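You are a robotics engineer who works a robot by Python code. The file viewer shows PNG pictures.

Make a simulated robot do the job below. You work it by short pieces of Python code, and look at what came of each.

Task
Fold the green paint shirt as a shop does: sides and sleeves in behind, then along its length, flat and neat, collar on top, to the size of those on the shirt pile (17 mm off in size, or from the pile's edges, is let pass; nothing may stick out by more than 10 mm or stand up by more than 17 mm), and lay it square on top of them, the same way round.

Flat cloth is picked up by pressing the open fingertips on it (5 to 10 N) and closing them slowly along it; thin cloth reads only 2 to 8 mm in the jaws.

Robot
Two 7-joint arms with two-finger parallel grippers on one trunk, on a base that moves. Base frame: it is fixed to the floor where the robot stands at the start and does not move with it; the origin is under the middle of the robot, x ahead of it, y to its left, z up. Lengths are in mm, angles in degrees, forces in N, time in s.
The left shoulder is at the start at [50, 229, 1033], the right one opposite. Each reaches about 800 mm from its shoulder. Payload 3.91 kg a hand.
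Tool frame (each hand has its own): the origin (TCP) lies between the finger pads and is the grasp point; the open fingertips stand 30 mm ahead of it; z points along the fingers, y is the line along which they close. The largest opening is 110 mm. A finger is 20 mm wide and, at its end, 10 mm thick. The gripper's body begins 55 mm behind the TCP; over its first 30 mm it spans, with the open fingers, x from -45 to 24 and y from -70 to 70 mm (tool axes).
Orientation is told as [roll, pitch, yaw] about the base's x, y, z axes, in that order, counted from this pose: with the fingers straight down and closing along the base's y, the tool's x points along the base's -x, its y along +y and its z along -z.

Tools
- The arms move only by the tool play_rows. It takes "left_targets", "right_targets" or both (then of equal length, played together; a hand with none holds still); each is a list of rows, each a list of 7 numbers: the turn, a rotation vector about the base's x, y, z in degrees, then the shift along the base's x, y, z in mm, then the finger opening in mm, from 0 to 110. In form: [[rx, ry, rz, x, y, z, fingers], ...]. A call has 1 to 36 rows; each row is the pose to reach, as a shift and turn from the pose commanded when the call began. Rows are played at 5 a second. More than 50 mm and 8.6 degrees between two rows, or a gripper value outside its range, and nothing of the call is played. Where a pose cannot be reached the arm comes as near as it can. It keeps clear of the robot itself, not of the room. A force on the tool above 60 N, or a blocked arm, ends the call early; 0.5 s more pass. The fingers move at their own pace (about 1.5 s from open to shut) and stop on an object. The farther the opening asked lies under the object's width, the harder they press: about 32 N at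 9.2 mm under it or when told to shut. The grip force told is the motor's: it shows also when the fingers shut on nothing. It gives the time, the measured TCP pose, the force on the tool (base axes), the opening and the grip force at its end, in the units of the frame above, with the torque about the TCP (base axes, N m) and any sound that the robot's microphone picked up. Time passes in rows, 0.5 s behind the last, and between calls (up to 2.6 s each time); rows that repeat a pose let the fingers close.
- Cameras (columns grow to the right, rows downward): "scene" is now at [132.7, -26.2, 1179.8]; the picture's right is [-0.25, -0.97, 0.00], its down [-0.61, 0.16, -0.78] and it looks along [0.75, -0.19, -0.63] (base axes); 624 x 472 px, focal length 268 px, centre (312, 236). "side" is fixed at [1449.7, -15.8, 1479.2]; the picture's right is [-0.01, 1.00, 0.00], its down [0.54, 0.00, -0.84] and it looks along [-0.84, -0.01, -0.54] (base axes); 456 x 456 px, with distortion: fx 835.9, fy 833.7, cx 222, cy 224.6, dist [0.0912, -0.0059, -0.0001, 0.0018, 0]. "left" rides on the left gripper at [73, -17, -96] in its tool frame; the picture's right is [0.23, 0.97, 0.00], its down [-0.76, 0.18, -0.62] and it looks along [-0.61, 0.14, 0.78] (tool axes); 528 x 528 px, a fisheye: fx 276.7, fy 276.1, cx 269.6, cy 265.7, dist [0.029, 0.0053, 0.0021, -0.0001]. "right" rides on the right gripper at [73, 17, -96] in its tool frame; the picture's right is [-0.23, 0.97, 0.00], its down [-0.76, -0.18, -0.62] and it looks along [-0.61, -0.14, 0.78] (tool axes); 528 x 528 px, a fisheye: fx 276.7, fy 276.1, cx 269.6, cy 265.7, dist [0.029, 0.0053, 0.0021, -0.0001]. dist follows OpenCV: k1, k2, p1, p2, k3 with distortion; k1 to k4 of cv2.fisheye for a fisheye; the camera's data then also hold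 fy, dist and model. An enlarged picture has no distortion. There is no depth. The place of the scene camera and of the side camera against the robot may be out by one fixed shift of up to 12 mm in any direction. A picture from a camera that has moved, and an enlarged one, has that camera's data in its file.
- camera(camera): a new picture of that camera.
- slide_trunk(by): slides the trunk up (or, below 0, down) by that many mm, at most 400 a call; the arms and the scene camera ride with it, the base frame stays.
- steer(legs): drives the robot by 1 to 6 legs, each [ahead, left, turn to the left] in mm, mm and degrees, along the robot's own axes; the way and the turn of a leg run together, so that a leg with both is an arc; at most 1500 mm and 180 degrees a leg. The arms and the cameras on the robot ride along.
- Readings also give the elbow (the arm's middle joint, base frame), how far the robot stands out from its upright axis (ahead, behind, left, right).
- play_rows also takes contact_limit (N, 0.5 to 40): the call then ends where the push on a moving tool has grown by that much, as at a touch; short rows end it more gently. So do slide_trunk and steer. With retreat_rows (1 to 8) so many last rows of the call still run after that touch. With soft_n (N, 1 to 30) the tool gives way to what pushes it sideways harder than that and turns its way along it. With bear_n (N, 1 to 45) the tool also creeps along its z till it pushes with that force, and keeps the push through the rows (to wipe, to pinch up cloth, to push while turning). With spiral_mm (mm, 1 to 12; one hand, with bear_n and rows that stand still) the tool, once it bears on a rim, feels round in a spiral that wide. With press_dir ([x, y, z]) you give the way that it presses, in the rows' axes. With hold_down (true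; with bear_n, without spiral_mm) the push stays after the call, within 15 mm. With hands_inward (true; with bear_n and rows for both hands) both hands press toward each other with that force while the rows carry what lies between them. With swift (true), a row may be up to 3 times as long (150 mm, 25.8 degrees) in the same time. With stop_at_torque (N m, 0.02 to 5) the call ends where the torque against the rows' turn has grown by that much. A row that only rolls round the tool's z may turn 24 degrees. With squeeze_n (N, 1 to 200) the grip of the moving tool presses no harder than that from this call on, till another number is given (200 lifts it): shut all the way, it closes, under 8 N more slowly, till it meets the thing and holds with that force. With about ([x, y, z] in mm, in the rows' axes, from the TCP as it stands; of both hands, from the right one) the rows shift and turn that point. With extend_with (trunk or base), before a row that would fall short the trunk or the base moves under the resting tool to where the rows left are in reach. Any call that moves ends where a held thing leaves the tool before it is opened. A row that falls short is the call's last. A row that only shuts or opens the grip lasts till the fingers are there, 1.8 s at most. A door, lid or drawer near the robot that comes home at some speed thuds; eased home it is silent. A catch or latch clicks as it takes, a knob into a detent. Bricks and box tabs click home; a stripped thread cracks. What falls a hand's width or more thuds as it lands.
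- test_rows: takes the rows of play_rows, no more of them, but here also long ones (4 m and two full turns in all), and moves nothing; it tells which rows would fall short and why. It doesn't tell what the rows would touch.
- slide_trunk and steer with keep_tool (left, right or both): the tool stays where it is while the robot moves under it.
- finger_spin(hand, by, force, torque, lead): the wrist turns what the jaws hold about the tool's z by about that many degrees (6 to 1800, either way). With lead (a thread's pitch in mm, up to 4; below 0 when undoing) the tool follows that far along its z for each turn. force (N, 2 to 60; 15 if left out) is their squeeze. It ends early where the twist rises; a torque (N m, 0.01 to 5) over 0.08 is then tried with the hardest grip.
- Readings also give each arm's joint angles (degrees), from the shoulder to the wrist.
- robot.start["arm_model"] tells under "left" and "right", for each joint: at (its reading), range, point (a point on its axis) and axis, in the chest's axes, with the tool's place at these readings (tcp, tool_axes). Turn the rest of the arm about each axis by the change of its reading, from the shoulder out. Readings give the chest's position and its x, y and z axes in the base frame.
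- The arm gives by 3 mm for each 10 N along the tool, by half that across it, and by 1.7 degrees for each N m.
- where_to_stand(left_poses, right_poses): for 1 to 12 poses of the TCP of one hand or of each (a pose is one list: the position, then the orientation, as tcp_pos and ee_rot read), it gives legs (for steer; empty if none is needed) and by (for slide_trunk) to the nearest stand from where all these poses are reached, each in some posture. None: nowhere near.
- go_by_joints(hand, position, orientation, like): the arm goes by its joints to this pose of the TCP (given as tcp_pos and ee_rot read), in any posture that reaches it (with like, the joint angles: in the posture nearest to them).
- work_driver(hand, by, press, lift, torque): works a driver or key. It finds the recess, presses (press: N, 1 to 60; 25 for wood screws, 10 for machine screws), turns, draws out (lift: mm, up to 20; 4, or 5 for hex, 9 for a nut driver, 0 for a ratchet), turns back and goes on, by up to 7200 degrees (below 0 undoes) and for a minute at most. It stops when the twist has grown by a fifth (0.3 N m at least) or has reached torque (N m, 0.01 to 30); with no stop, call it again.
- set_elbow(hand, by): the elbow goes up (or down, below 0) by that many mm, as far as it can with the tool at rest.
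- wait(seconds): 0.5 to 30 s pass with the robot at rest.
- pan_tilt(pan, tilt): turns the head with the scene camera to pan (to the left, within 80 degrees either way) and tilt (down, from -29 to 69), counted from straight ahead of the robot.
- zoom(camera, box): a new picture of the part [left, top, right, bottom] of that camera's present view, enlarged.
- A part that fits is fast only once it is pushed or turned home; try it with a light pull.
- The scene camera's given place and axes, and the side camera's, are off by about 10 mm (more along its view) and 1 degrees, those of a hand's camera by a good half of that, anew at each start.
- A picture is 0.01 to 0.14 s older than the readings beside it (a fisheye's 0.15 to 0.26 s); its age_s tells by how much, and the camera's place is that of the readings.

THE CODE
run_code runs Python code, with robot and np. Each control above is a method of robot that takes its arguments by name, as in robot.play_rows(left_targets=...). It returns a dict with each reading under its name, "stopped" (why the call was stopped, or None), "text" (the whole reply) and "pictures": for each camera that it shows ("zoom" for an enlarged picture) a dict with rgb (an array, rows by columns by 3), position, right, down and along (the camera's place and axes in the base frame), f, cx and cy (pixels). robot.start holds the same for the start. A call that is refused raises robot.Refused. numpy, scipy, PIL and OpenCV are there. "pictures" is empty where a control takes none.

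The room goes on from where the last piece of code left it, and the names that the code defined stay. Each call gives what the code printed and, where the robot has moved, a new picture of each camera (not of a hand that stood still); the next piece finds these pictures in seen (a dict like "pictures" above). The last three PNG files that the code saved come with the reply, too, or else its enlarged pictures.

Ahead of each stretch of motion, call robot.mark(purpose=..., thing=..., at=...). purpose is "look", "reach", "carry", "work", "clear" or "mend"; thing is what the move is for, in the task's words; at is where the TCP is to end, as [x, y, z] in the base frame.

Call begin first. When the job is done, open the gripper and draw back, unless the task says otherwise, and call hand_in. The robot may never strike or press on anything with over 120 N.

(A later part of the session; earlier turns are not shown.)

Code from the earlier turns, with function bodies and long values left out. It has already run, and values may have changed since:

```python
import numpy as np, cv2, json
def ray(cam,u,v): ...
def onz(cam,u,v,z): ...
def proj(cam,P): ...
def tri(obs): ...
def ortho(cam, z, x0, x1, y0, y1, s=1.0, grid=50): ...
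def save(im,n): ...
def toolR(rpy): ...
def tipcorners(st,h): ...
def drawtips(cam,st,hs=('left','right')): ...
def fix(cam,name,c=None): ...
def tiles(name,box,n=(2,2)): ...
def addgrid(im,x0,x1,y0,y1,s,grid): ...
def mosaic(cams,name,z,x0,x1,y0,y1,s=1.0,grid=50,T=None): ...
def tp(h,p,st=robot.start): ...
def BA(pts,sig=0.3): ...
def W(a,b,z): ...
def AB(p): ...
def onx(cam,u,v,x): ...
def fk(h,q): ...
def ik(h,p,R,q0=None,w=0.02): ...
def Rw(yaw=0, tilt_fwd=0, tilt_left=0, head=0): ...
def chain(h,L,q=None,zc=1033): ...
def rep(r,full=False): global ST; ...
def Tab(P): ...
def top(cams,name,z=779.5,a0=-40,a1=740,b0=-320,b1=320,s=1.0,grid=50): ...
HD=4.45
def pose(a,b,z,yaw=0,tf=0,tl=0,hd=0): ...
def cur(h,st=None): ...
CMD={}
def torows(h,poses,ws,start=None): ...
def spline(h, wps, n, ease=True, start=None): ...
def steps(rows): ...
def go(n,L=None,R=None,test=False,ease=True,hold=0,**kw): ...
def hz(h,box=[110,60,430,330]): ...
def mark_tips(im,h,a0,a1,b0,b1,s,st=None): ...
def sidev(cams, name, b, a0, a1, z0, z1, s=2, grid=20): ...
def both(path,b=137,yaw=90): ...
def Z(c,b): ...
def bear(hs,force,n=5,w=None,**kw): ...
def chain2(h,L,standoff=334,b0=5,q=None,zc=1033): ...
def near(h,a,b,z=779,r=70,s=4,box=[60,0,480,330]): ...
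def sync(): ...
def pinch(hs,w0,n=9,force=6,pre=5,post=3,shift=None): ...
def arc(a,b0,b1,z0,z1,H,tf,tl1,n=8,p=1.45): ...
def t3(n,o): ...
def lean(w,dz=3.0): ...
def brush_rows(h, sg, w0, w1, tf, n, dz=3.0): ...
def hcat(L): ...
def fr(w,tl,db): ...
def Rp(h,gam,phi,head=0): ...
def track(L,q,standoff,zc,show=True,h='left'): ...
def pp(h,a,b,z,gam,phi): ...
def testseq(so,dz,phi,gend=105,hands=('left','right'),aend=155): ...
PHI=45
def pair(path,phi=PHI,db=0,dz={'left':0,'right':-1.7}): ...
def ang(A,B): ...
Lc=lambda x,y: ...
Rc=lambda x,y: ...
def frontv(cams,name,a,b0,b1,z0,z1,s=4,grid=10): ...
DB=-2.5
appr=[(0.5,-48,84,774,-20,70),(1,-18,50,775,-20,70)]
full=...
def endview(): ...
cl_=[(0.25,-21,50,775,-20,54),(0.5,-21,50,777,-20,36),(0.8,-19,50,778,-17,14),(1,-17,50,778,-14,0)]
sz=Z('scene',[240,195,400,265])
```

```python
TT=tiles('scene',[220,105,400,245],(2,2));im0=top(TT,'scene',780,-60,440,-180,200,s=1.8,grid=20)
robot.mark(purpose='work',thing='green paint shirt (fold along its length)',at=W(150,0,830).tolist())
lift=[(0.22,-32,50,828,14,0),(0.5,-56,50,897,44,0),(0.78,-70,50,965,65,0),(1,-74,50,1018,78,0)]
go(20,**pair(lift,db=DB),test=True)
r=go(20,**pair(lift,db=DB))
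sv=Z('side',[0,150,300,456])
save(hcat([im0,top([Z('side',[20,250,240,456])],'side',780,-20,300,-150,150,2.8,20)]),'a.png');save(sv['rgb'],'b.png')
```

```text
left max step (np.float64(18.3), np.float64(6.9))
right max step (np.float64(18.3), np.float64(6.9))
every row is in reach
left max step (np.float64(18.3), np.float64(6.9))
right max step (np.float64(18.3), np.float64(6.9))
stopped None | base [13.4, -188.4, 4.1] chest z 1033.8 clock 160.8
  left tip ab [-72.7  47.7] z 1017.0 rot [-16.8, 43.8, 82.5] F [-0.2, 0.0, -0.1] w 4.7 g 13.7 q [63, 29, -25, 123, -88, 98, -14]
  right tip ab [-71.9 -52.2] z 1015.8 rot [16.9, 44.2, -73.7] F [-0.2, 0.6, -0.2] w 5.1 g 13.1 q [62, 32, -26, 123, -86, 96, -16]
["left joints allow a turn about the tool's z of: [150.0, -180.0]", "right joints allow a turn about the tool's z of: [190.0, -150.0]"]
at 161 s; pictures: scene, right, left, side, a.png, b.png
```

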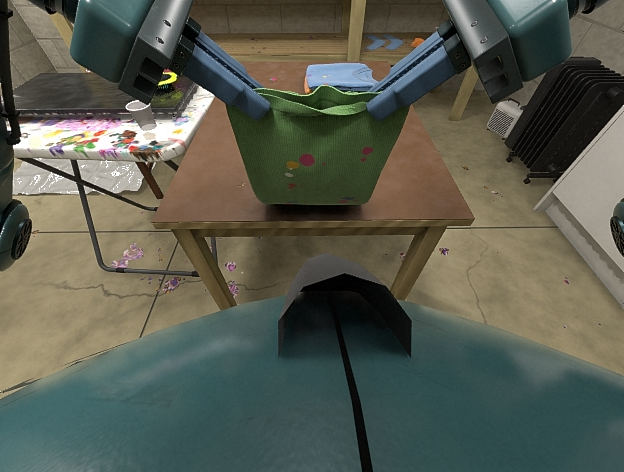

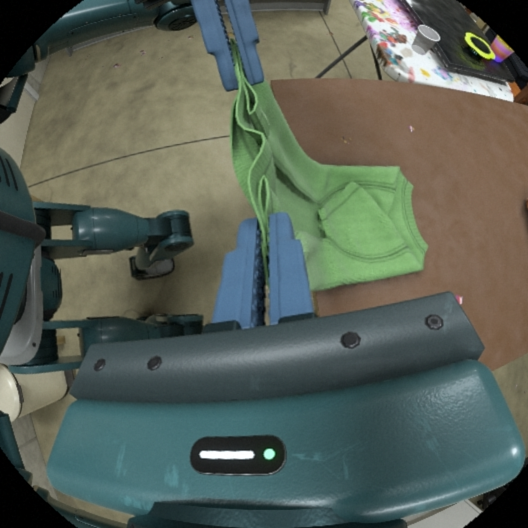

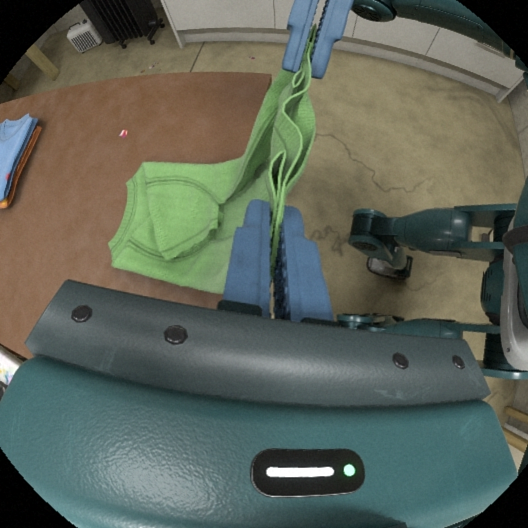

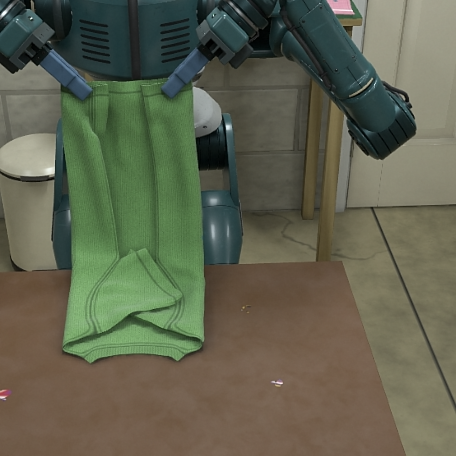

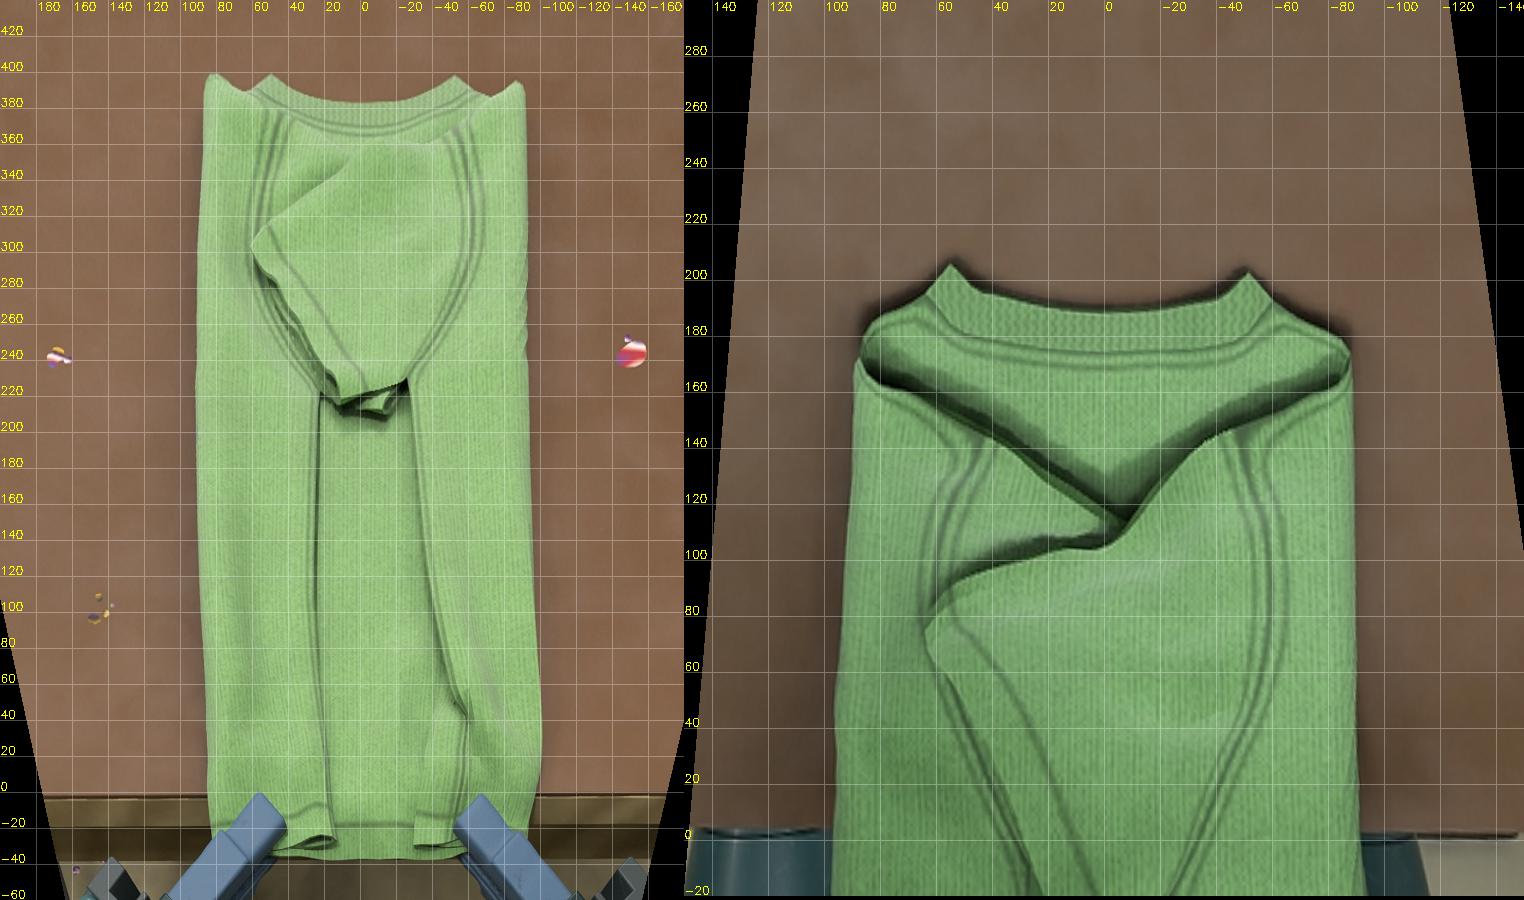

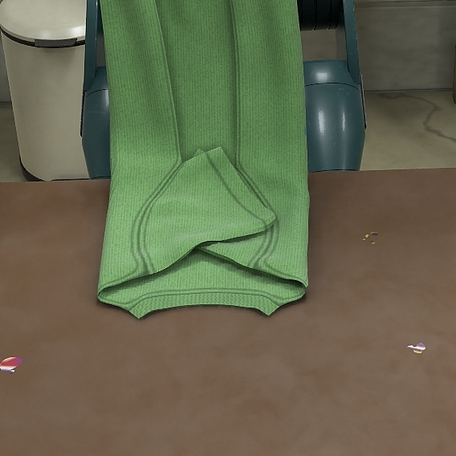

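```python
zl=Z('left',[70,110,270,310]);zr=Z('right',[280,110,480,310])
save(hcat([top([zl],'left',780,-20,280,-170,190,2.2,20),top([zr],'right',778.5,-20,280,-170,190,2.2,20)]),'a.png')
```

```text
at 161 s; pictures: a.png
```

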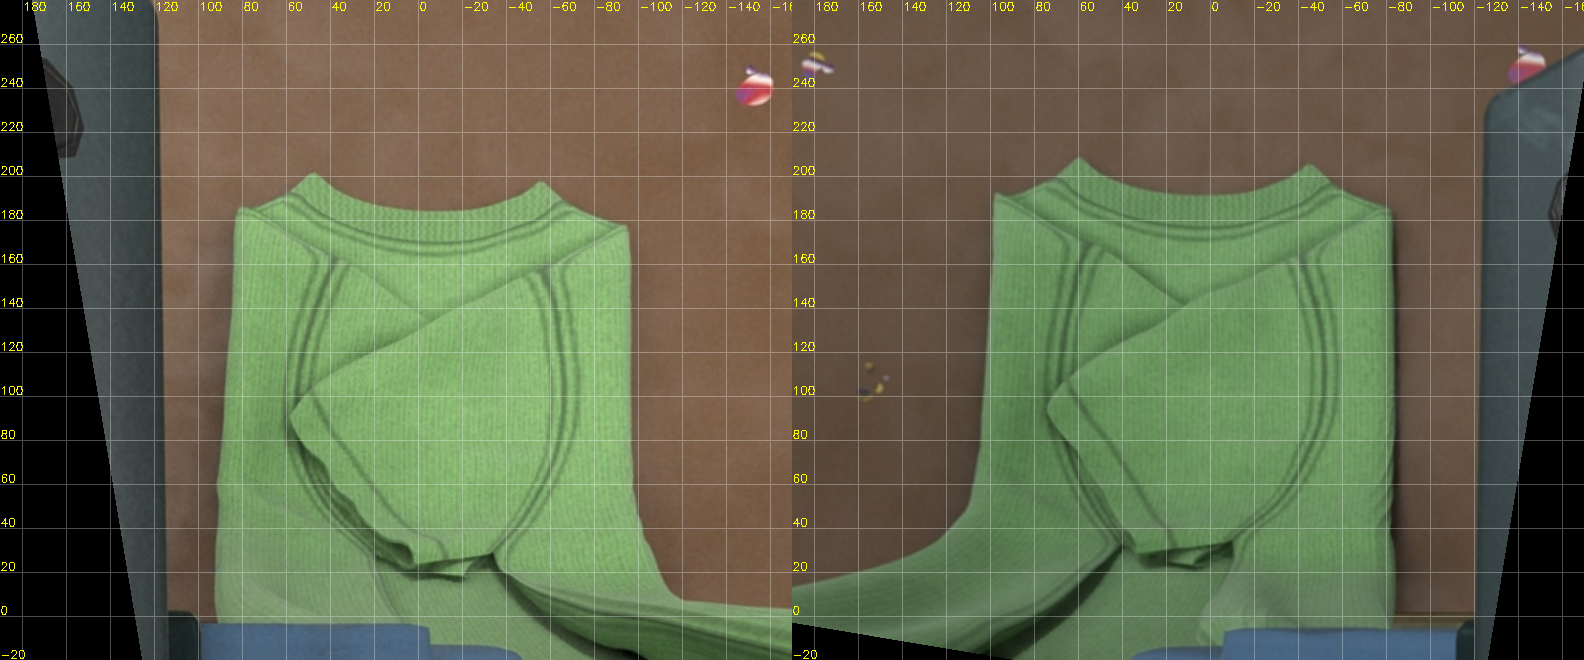

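```python
def pair2(path,phi=PHI,dz={'left':0,'right':-1.7}):
    out={}
    for h,k in(('left','L'),('right','R')):
        sg=1 if h=='left' else -1
        out[k]=[(t,(W(a,sg*hb+db,z+dz[h]),Rp(h,g,phi,HD)),w) for t,a,db,hb,z,g,w in path]
    return out
fold=[(0.14,-77,-2,50,1038,80,0),(0.32,-22,-1,50,1006,86,0),(0.48,15,0,50,957,92,0),(0.64,60,1,50,914,98,0),(0.82,110,1.5,50,862,105,0),(1,146,2,50,808,110,0)]
go(26,**pair2(fold),test=True)
r=go(26,**pair2(fold))
zl=Z('left',[100,0,400,330]);zr=Z('right',[130,0,430,330])
save(hcat([zl['rgb'],zr['rgb']]),'a.png')
save(hcat([top(tiles('scene',[240,140,400,255],(1,1)),'scene',792,-80,220,-150,150,2.8,20),top([Z('side',[20,200,240,420])],'side',785,-80,220,-150,150,2.8,20)]),'b.png')
save(Z('side',[30,210,240,380])['rgb'],'c.png')
```

```text
left max step (np.float64(20.4), np.float64(1.9))
right max step (np.float64(20.4), np.float64(1.9))
every row is in reach
left max step (np.float64(20.4), np.float64(1.9))
right max step (np.float64(20.4), np.float64(1.9))
stopped None | base [13.4, -188.4, 4.1] chest z 1033.7 clock 166.7
  left tip ab [147.7  51.7] z 807.5 rot [26.8, 41.9, 113.2] F [-0.5, -0.2, 0.4] w 4.7 g 13.7 q [74, 6, -44, 23, -89, 97, -68]
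  right tip ab [147. -48.] z 805.1 rot [-27.2, 41.8, -104.3] F [-0.2, 0.3, 0.5] w 5.1 g 12.9 q [76, 4, -43, 18, -90, 97, -71]
["left joints allow a turn about the tool's z of: [100.0, -240.0]", "right joints allow a turn about the tool's z of: [250.0, -100.0]"]
at 167 s; pictures: scene, right, left, side, a.png, b.png, c.png
```

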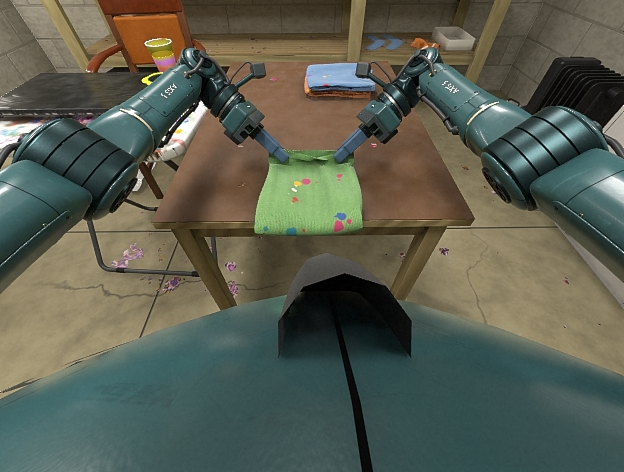

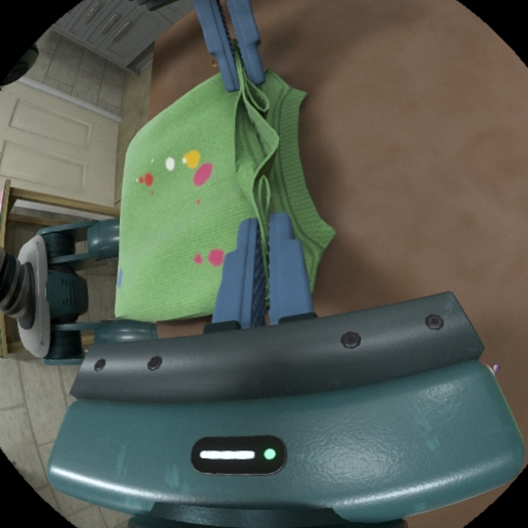

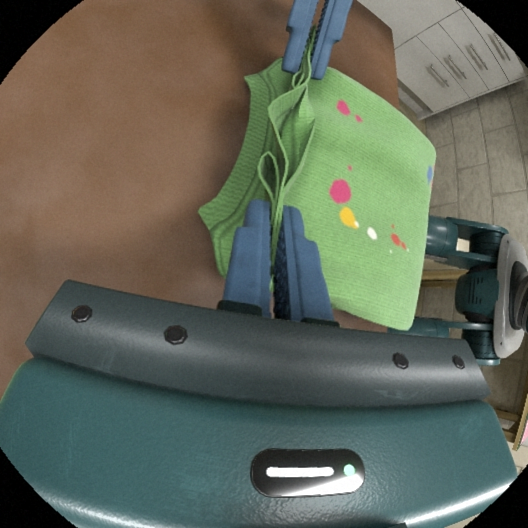

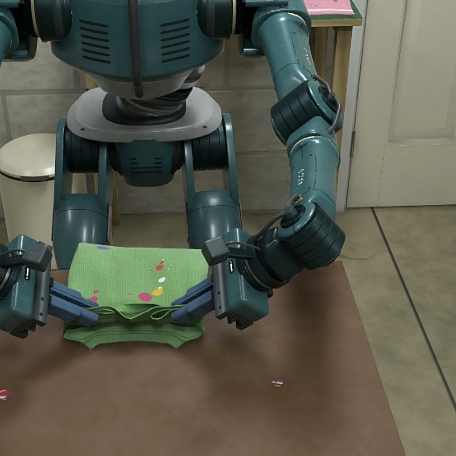

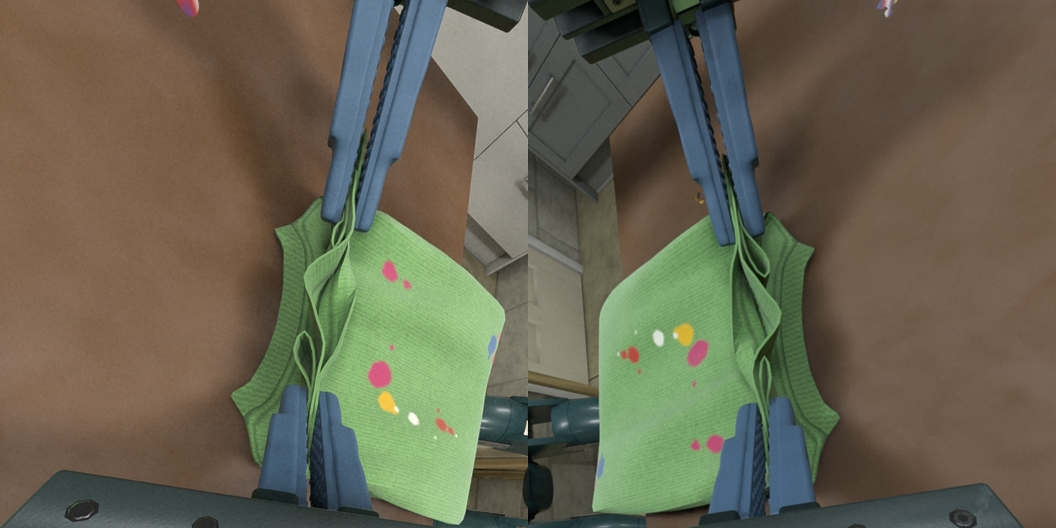

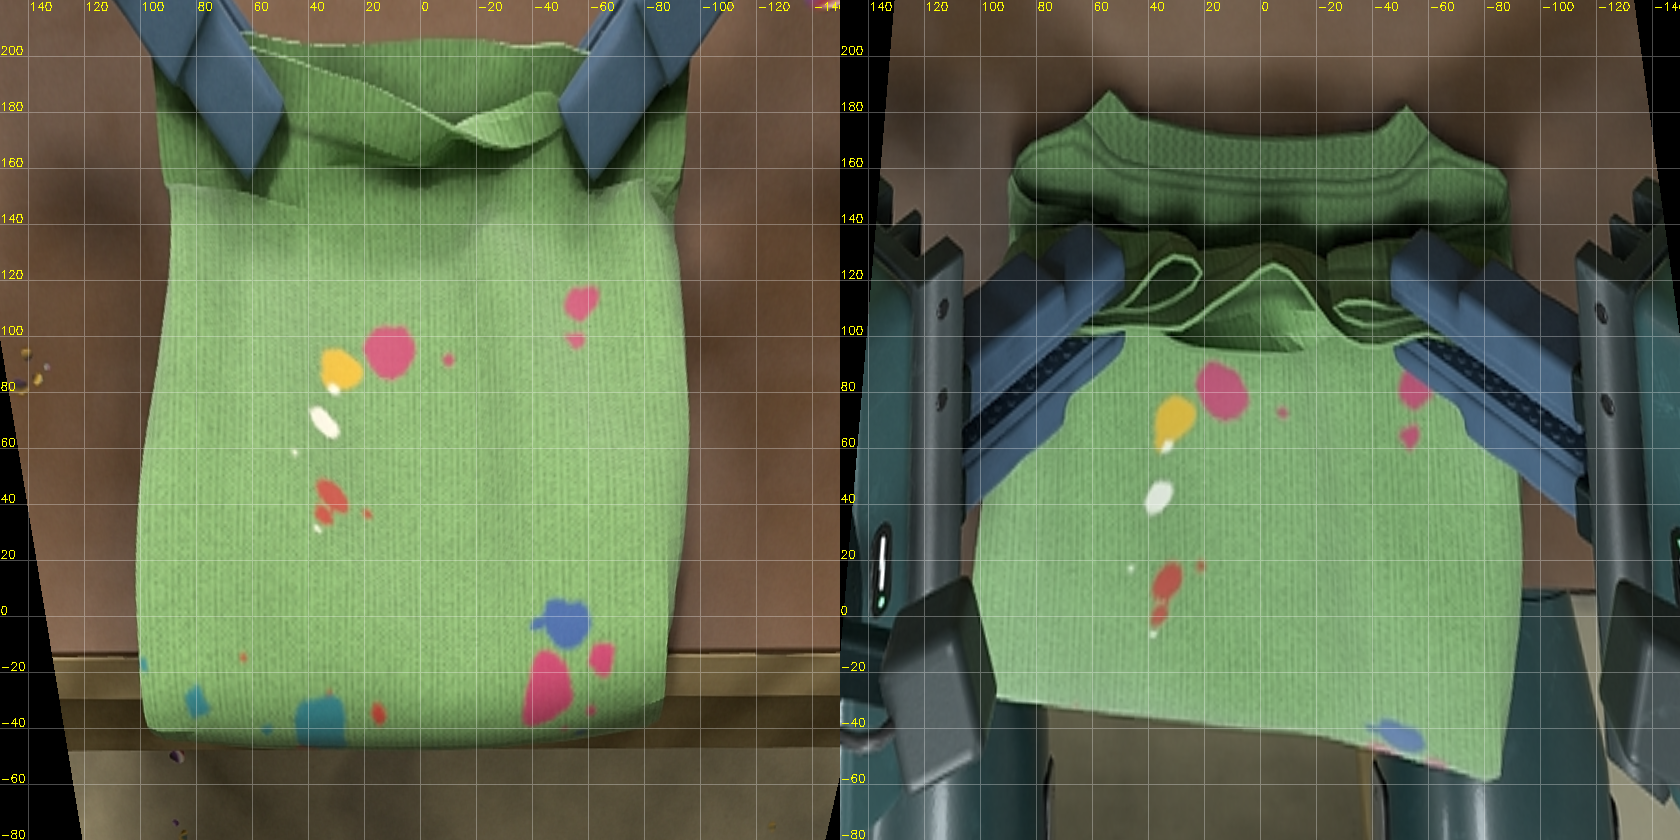

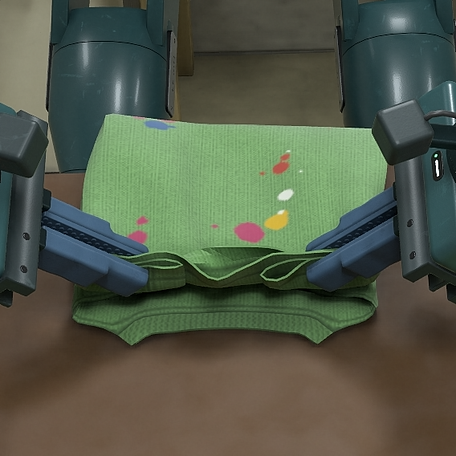

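```python
robot.mark(purpose='clear',thing='green paint shirt (hem)',at=W(150,0,880).tolist())
rel=[(0.45,157,2,51,809,108,24),(0.75,163,2,70,830,106,28),(1,160,2,88,860,100,30)]
go(11,**pair2(rel),test=True)
r=go(11,**pair2(rel),ease=False)
zl=Z('left',[100,40,400,330]);zr=Z('right',[130,40,430,330])
save(hcat([zl['rgb'],zr['rgb']]),'a.png')
save(Z('scene',[240,135,390,250])['rgb'],'b.png')
save(Z('side',[45,215,225,375])['rgb'],'c.png')
```

```text
left max step (np.float64(13.2), np.float64(2.2))
right max step (np.float64(13.3), np.float64(2.2))
right hand would fall short: row 5, 6, 7 (row 5: the arm is stretched; short by 4.0 mm and 0.0 degrees; another posture of the arm reaches the last pose; with extend_with the robot looks for a place from which the rows are in reach)
left max step (np.float64(14.5), np.float64(2.2))
right max step (np.float64(14.5), np.float64(2.2))
stopped None | base [13.4, -188.4, 4.1] chest z 1033.3 clock 168.2
  left tip ab [158.4  53.2] z 808.2 rot [24.8, 42.4, 111.9] F [-0.2, 0.1, 0.1] w 23.8 g 0.1 q [80, 1, -44, 8, -89, 96, -77]
  right tip ab [154.4 -49.3] z 805.5 rot [-25.2, 42.3, -103.1] F [-0.1, 0.3, 0.6] w 24.2 g 0.0 q [78, 2, -43, 11, -91, 96, -75]
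['right hand out of reach, approached as far as the arm can: row 5 (row 5: the arm is stretched; short by 4.0 mm and 0.0 degrees)', "left joints allow a turn about the tool's z of: [90.0, -250.0]", "right joints allow a turn about the tool's z of: [250.0, -100.0]"]
at 168 s; pictures: scene, right, left, side, a.png, b.png, c.png
```

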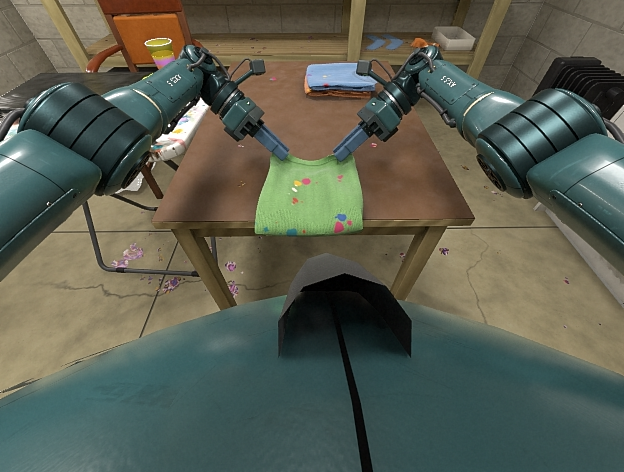

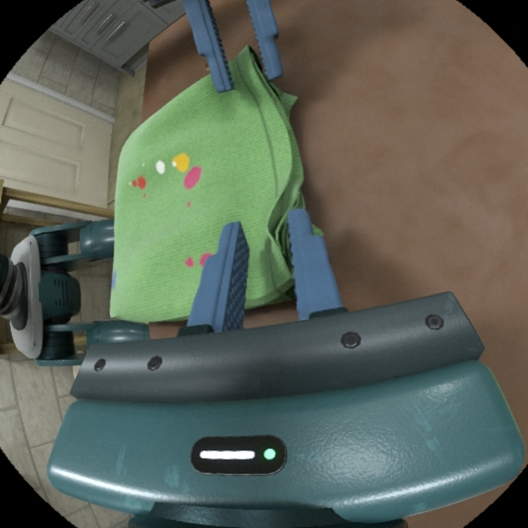

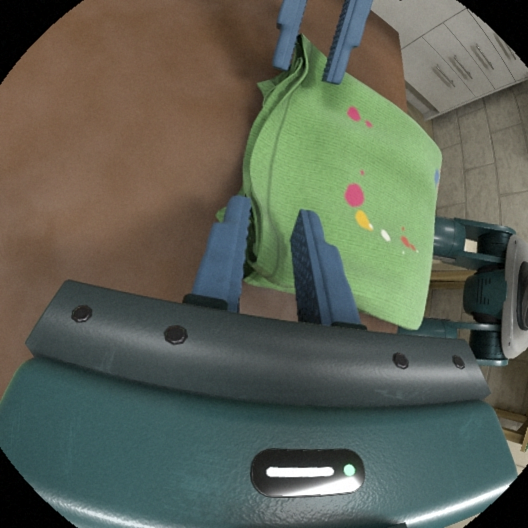

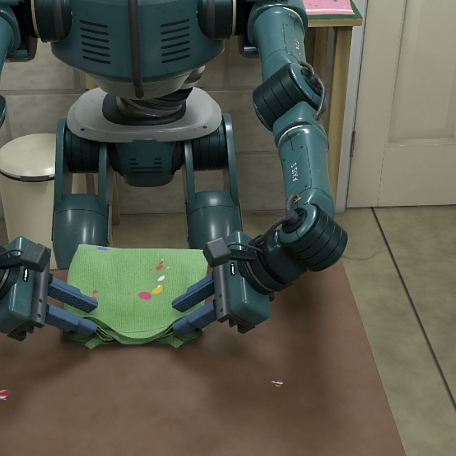

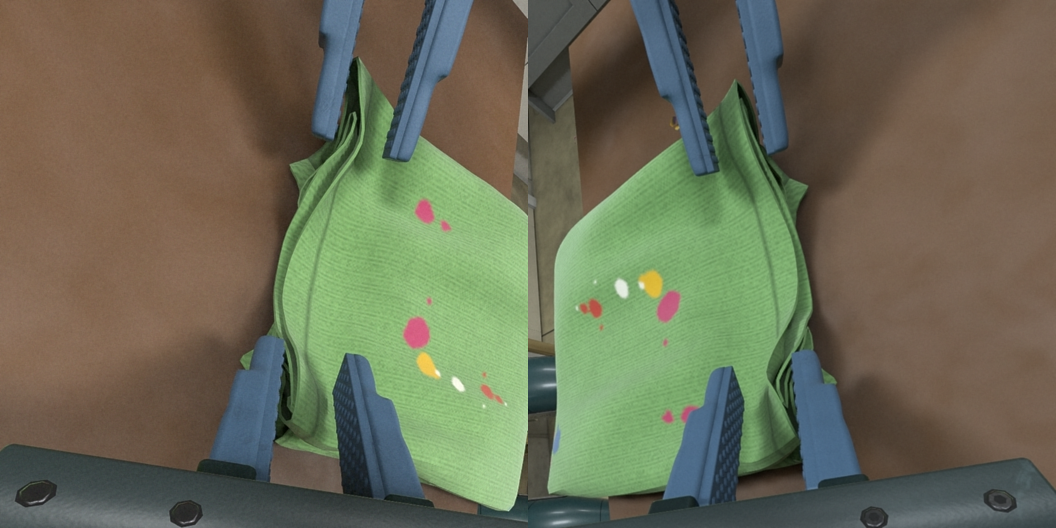

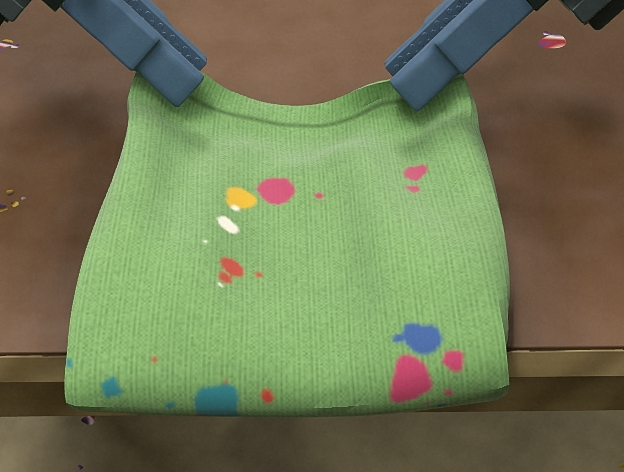

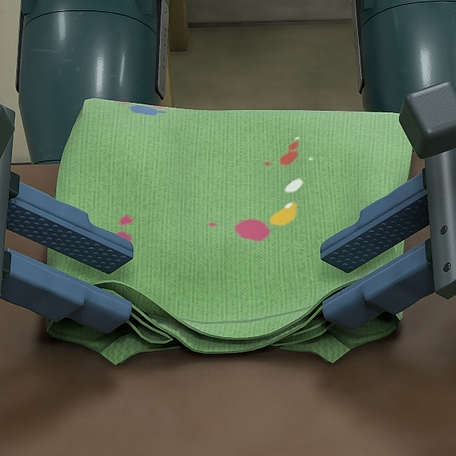

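```python
CMD.clear()
def ok_go(n,**kw):
    args={}
    for h,k in(('left','L'),('right','R')):
        if k in kw:
            ps,ws=spline(h,kw[k],n,kw.get('ease',True));args[h+'_targets']=torows(h,ps,ws)
    t=robot.test_rows(**args)['text'];print(t[:300])
    if 'every row is in reach' in t: return go(n,**kw)
rel=[(0.5,161,2,76,824,102,26),(1,160,2,104,850,94,30)]
r=ok_go(8,**pair2(rel))
zl=Z('left',[100,40,400,330]);zr=Z('right',[130,40,430,330])
save(hcat([zl['rgb'],zr['rgb']]),'a.png')
save(Z('scene',[240,135,390,250])['rgb'],'b.png')
save(Z('side',[45,215,225,375])['rgb'],'c.png')
```

```text
every row is in reach
left max step (np.float64(11.1), np.float64(2.5))
right max step (np.float64(11.2), np.float64(2.5))
stopped None | base [13.4, -188.4, 4.1] chest z 1033.8 clock 170.3
  left tip ab [160.4 105.7] z 850.4 rot [5.6, 44.8, 98.1] F [-0.1, -0.1, 0.2] w 29.6 g 0.1 q [69, 19, -40, 48, -90, 93, -67]
  right tip ab [ 159.6 -101.5] z 848.8 rot [-5.5, 44.8, -89.5] F [0.2, 0.5, 0.4] w 30.4 g 0.1 q [69, 19, -40, 48, -90, 93, -67]
["left joints allow a turn about the tool's z of: [100.0, -240.0]", "right joints allow a turn about the tool's z of: [240.0, -100.0]"]
at 170 s; pictures: scene, right, left, side, a.png, b.png, c.png
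```

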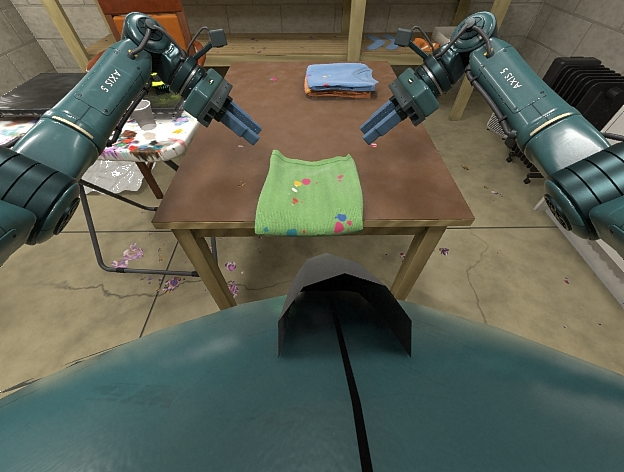

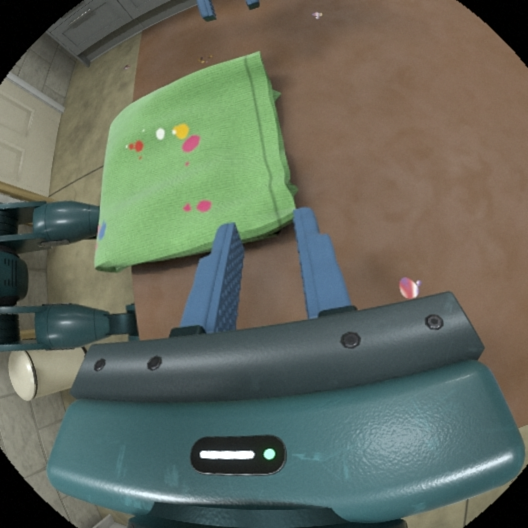

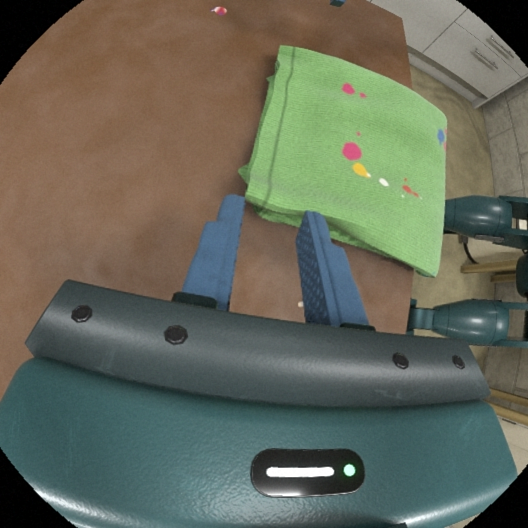

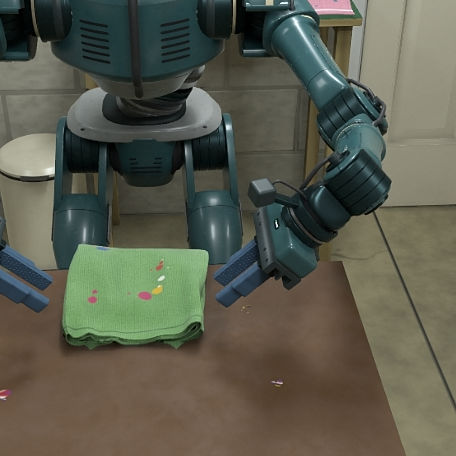

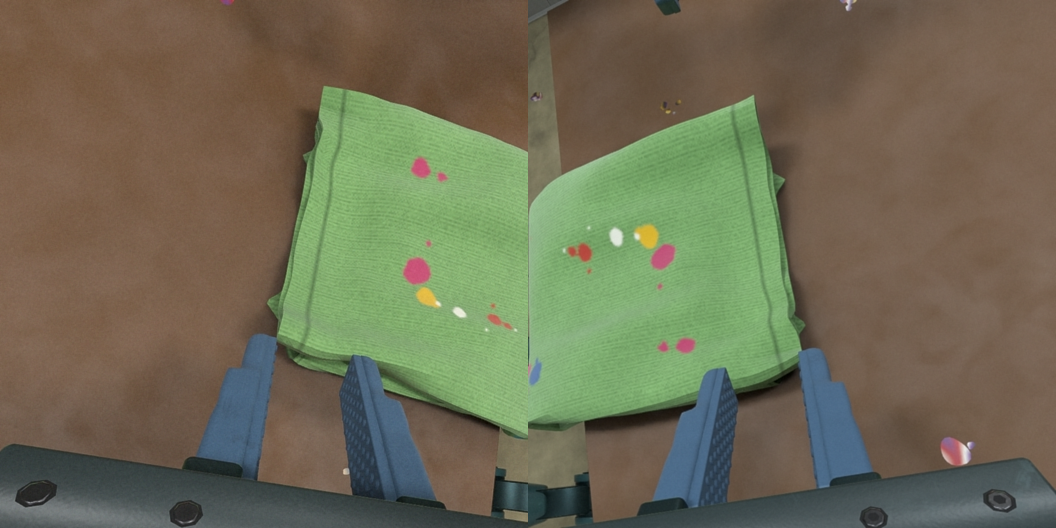

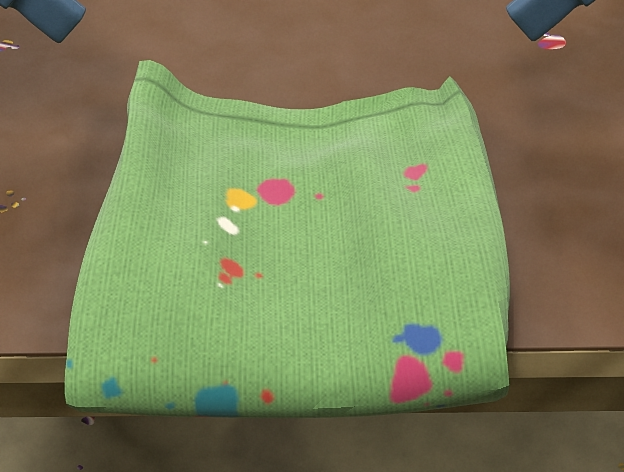

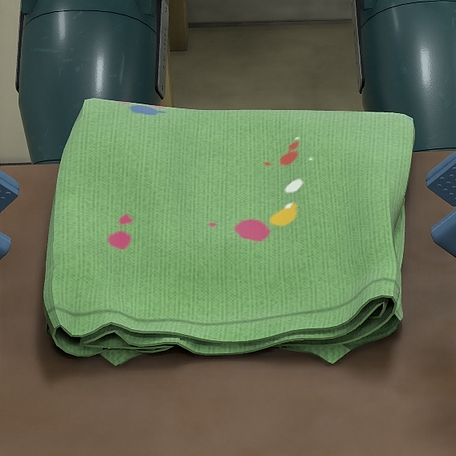

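```python
sc_=fix(Z('scene',[240,135,390,250]),'scene');sd_=fix(Z('side',[45,215,225,375]),'side');ZLf,ZRf=fix(zl,'left'),fix(zr,'right')
t3('hemL',[(sd_,387,297),(ZRf,225,96)]);t3('hemL',[(sd_,387,297),(sc_,143,61)])
t3('hemR',[(sd_,62,326),(sc_,452,77)])
t3('hemC',[(sd_,228,340),(sc_,303,108)])
t3('tipL',[(sd_,332,365),(ZRf,257,180),(ZLf,267,305)]);t3('tipR',[(sd_,117,365),(ZLf,304,158),(ZRf,277,326)])
t3('pink',[(sd_,252,230),(sc_,276,191),(ZLf,417,271),(ZRf,135,256)])
t3('pinkR',[(sd_,120,239),(sc_,415,172),(ZLf,421,168),(ZRf,157,345)])
t3('red',[(sd_,288,158),(sc_,231,267),(ZLf,494,319),(ZRf,57,252)])
t3('blue',[(sd_,146,109),(sc_,420,338)])
zl2=Z('left',[220,20,470,300]);zr2=Z('right',[70,30,320,300])
save(hcat([top([zl2],'left',798,-70,210,-130,130,3,20),top([zr2],'right',797,-70,210,-130,130,3,20)]),'a.png')
save(hcat([Z('left',[235,180,455,290])['rgb'],Z('right',[85,190,305,290])['rgb']]),'b.png')
```

```text
hemL [172.9  81.6] 813.0 [0.1, 0.1]
hemL [173.5  80.8] 813.5 [0.9, 0.9]
hemR [172.4 -79.7] 803.4 [2.4, 2.4]
hemC [169.3  -0.5] 787.1 [3.0, 3.0]
tipL [180.2  52.4] 778.0 [1.2, 1.1, 1.8]
tipR [174.5 -53.2] 778.8 [0.8, 2.4, 2.1]
pink [90.8 12.3] 795.1 [1.5, 1.5, 1.6, 1.7]
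pinkR [ 99.6 -55.4] 799.3 [1.1, 1.8, 1.6, 2.0]
red [33.3 31.7] 798.8 [1.4, 0.8, 1.4, 2.3]
blue [-15.6 -48.3] 802.9 [1.5, 1.5]
at 170 s; pictures: a.png, b.png
```

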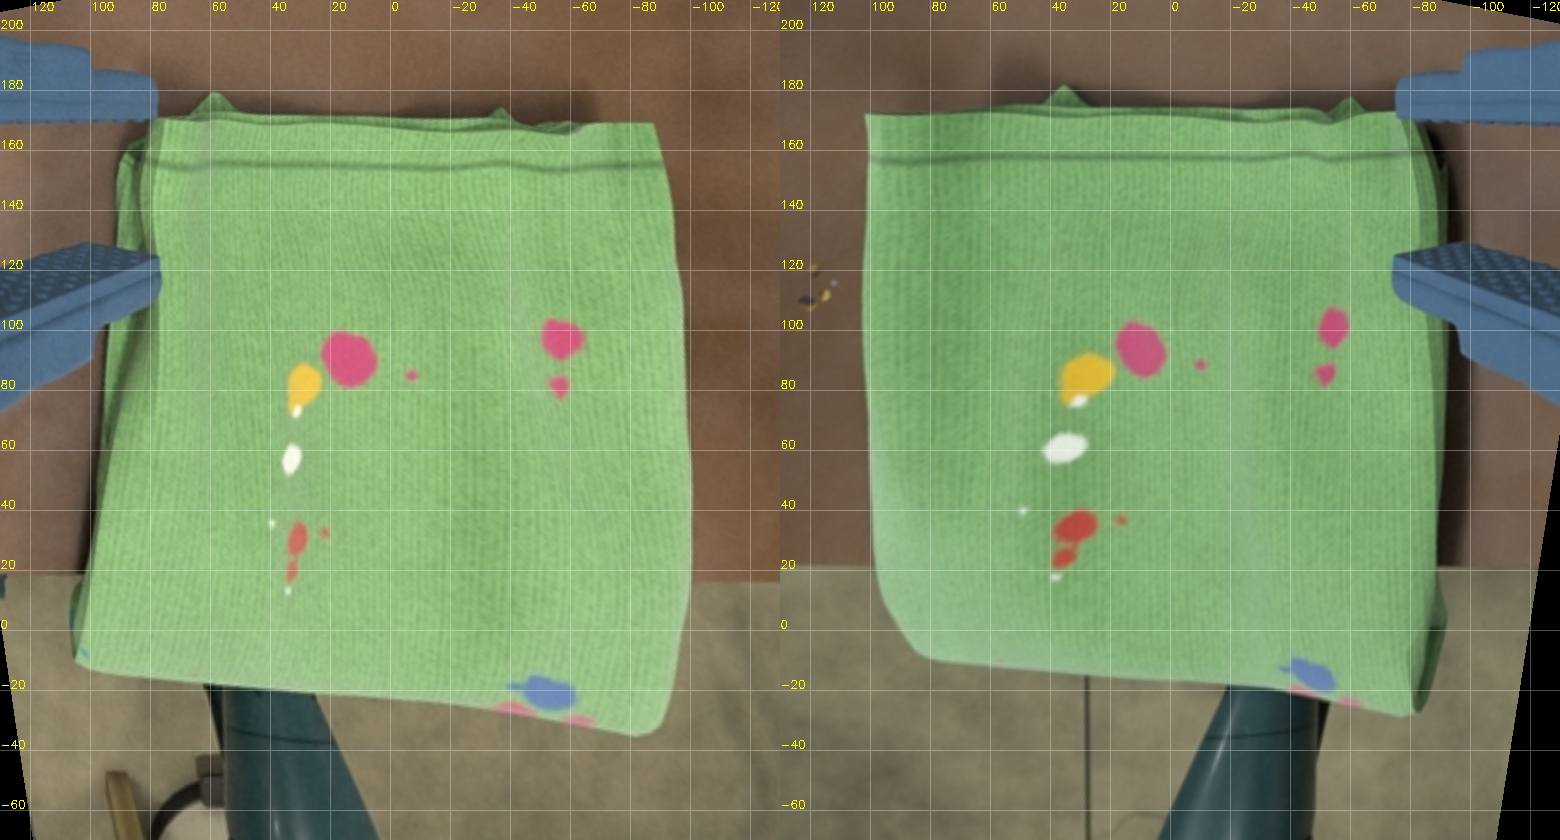

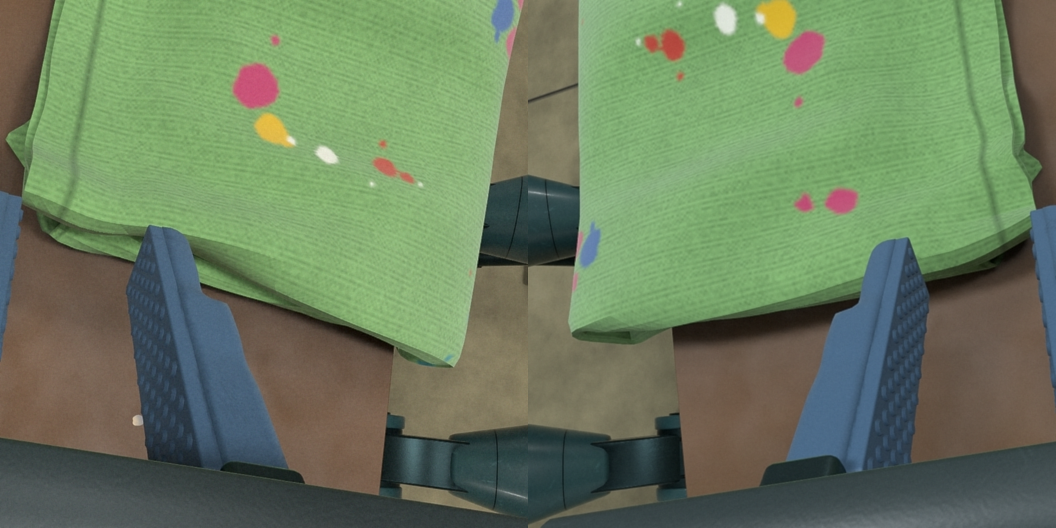

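```python
robot.mark(purpose='work',thing='green paint shirt (press the edges flat)',at=W(126,0,810).tolist())
pr=[(0.55,128,0,74,834,90,60),(1,126,0,70,797,90,60)]
r=ok_go(8,**pair2(pr))
r=bear(['left','right'],7,10,60,press_dir=[0,0,-1])
save(Z('side',[25,215,245,385])['rgb'],'c.png')
```

```text
every row is in reach
left max step (np.float64(13.9), np.float64(1.1))
right max step (np.float64(13.2), np.float64(1.1))
stopped None | base [13.4, -188.4, 4.1] chest z 1034.6 clock 172.3
  left tip ab [126.1  69.8] z 797.3 rot [0.1, 45.0, 94.7] F [-0.4, -0.1, 0.7] w 59.7 g 0.0 q [57, 22, -41, 66, -93, 84, -62]
  right tip ab [125.8 -69.7] z 795.2 rot [-0.3, 44.9, -85.9] F [0.0, 0.3, 0.4] w 60.1 g 0.0 q [57, 22, -40, 66, -94, 85, -63]
["left joints allow a turn about the tool's z of: [110.0, -230.0]", "right joints allow a turn about the tool's z of: [230.0, -110.0]"]
stopped None | base [13.4, -188.4, 4.1] chest z 1034.5 clock 174.8
  left tip ab [126.4  69.6] z 790.3 rot [0.3, 45.3, 94.8] F [-0.9, 0.5, 7.2] w 60.1 g 0.5 q [57, 22, -42, 65, -92, 83, -63]
  right tip ab [125.8 -69.4] z 787.1 rot [-0.4, 45.2, -85.9] F [-0.5, 0.1, 6.5] w 60.1 g 0.4 q [56, 21, -40, 64, -94, 84, -64]
at 175 s; pictures: scene, right, left, side, c.png
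```

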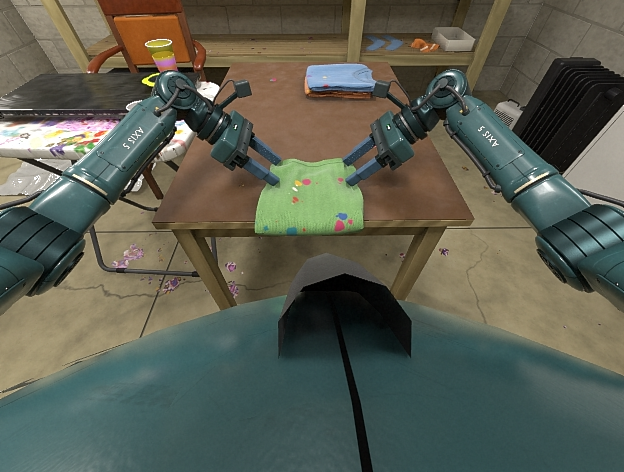

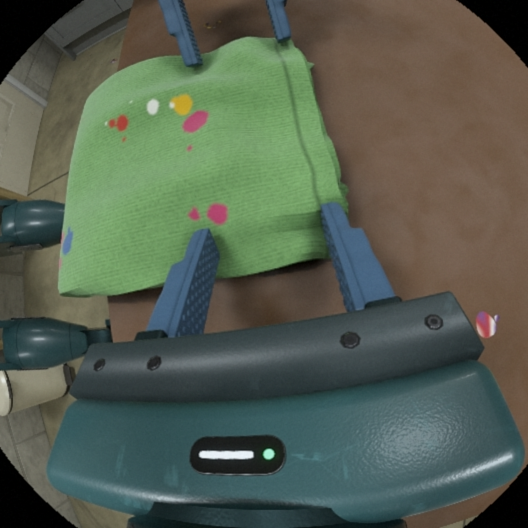

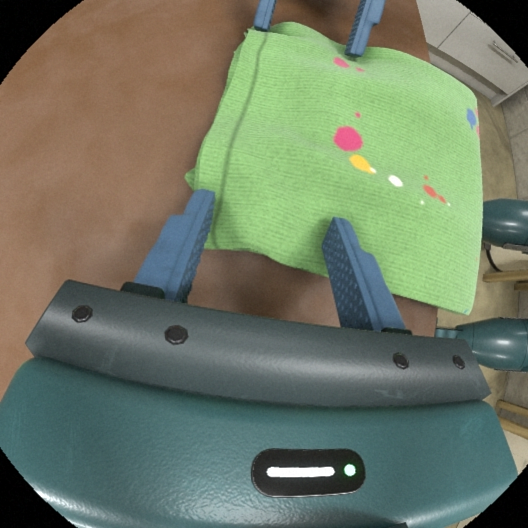

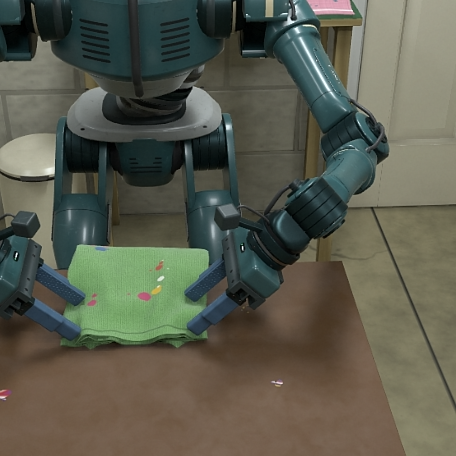

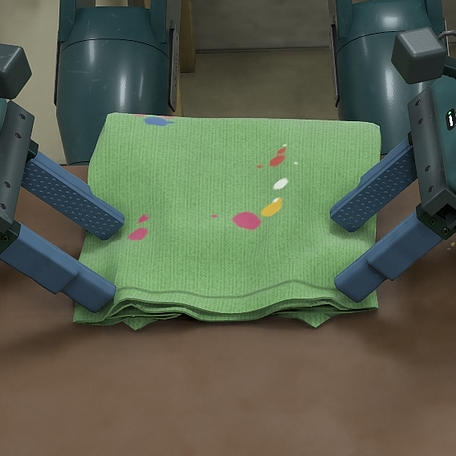

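```python
robot.mark(purpose='reach',thing='green paint shirt (folded end)',at=W(-36,0,780).tolist())
pre=[(0.16,122,1,84,838,88,60),(0.48,20,3,108,856,58,64),(0.76,-56,4,108,826,20,70),(1,-58,5,98,780,-8,72)]
r=ok_go(22,**pair2(pre))
zl=Z('left',[130,0,430,300]);zr=Z('right',[100,0,400,300])
save(hcat([np.rot90(zl['rgb'],-1),np.rot90(zr['rgb'],1)]),'a.png')
cl=Z('left',[170,0,400,330]);cr=Z('right',[130,0,360,330])
save(np.vstack([frontv([cl],'left',-30,-140,140,730,840,4,20),frontv([cr],'right',-30,-140,140,730,840,4,20)]),'b.png')
sc2=Z('scene',[240,135,390,250]);sd2=Z('side',[45,215,225,375])
save(hcat([sc2['rgb'],sd2['rgb']]),'c.png')
```

```text
every row is in reach
left max step (np.float64(25.2), np.float64(7.9))
right max step (np.float64(25.3), np.float64(7.9))
stopped None | base [13.4, -188.4, 4.1] chest z 1033.4 clock 179.9
  left tip ab [-57.7 103.3] z 776.2 rot [-95.8, -6.2, 50.2] F [-0.2, -0.1, 0.6] w 72.9 g 0.1 q [-10, 50, -36, 120, -142, -17, -103]
  right tip ab [-58.  -93.2] z 774.7 rot [96.3, -5.8, -41.2] F [0.5, 1.0, -1.3] w 71.8 g 0.1 q [-9, 49, -37, 120, -144, -17, -101]
["left joints allow a turn about the tool's z of: [90.0, -300.0]", "right joints allow a turn about the tool's z of: [300.0, -90.0]"]
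at 180 s; pictures: scene, right, left, side, a.png, b.png, c.png
```

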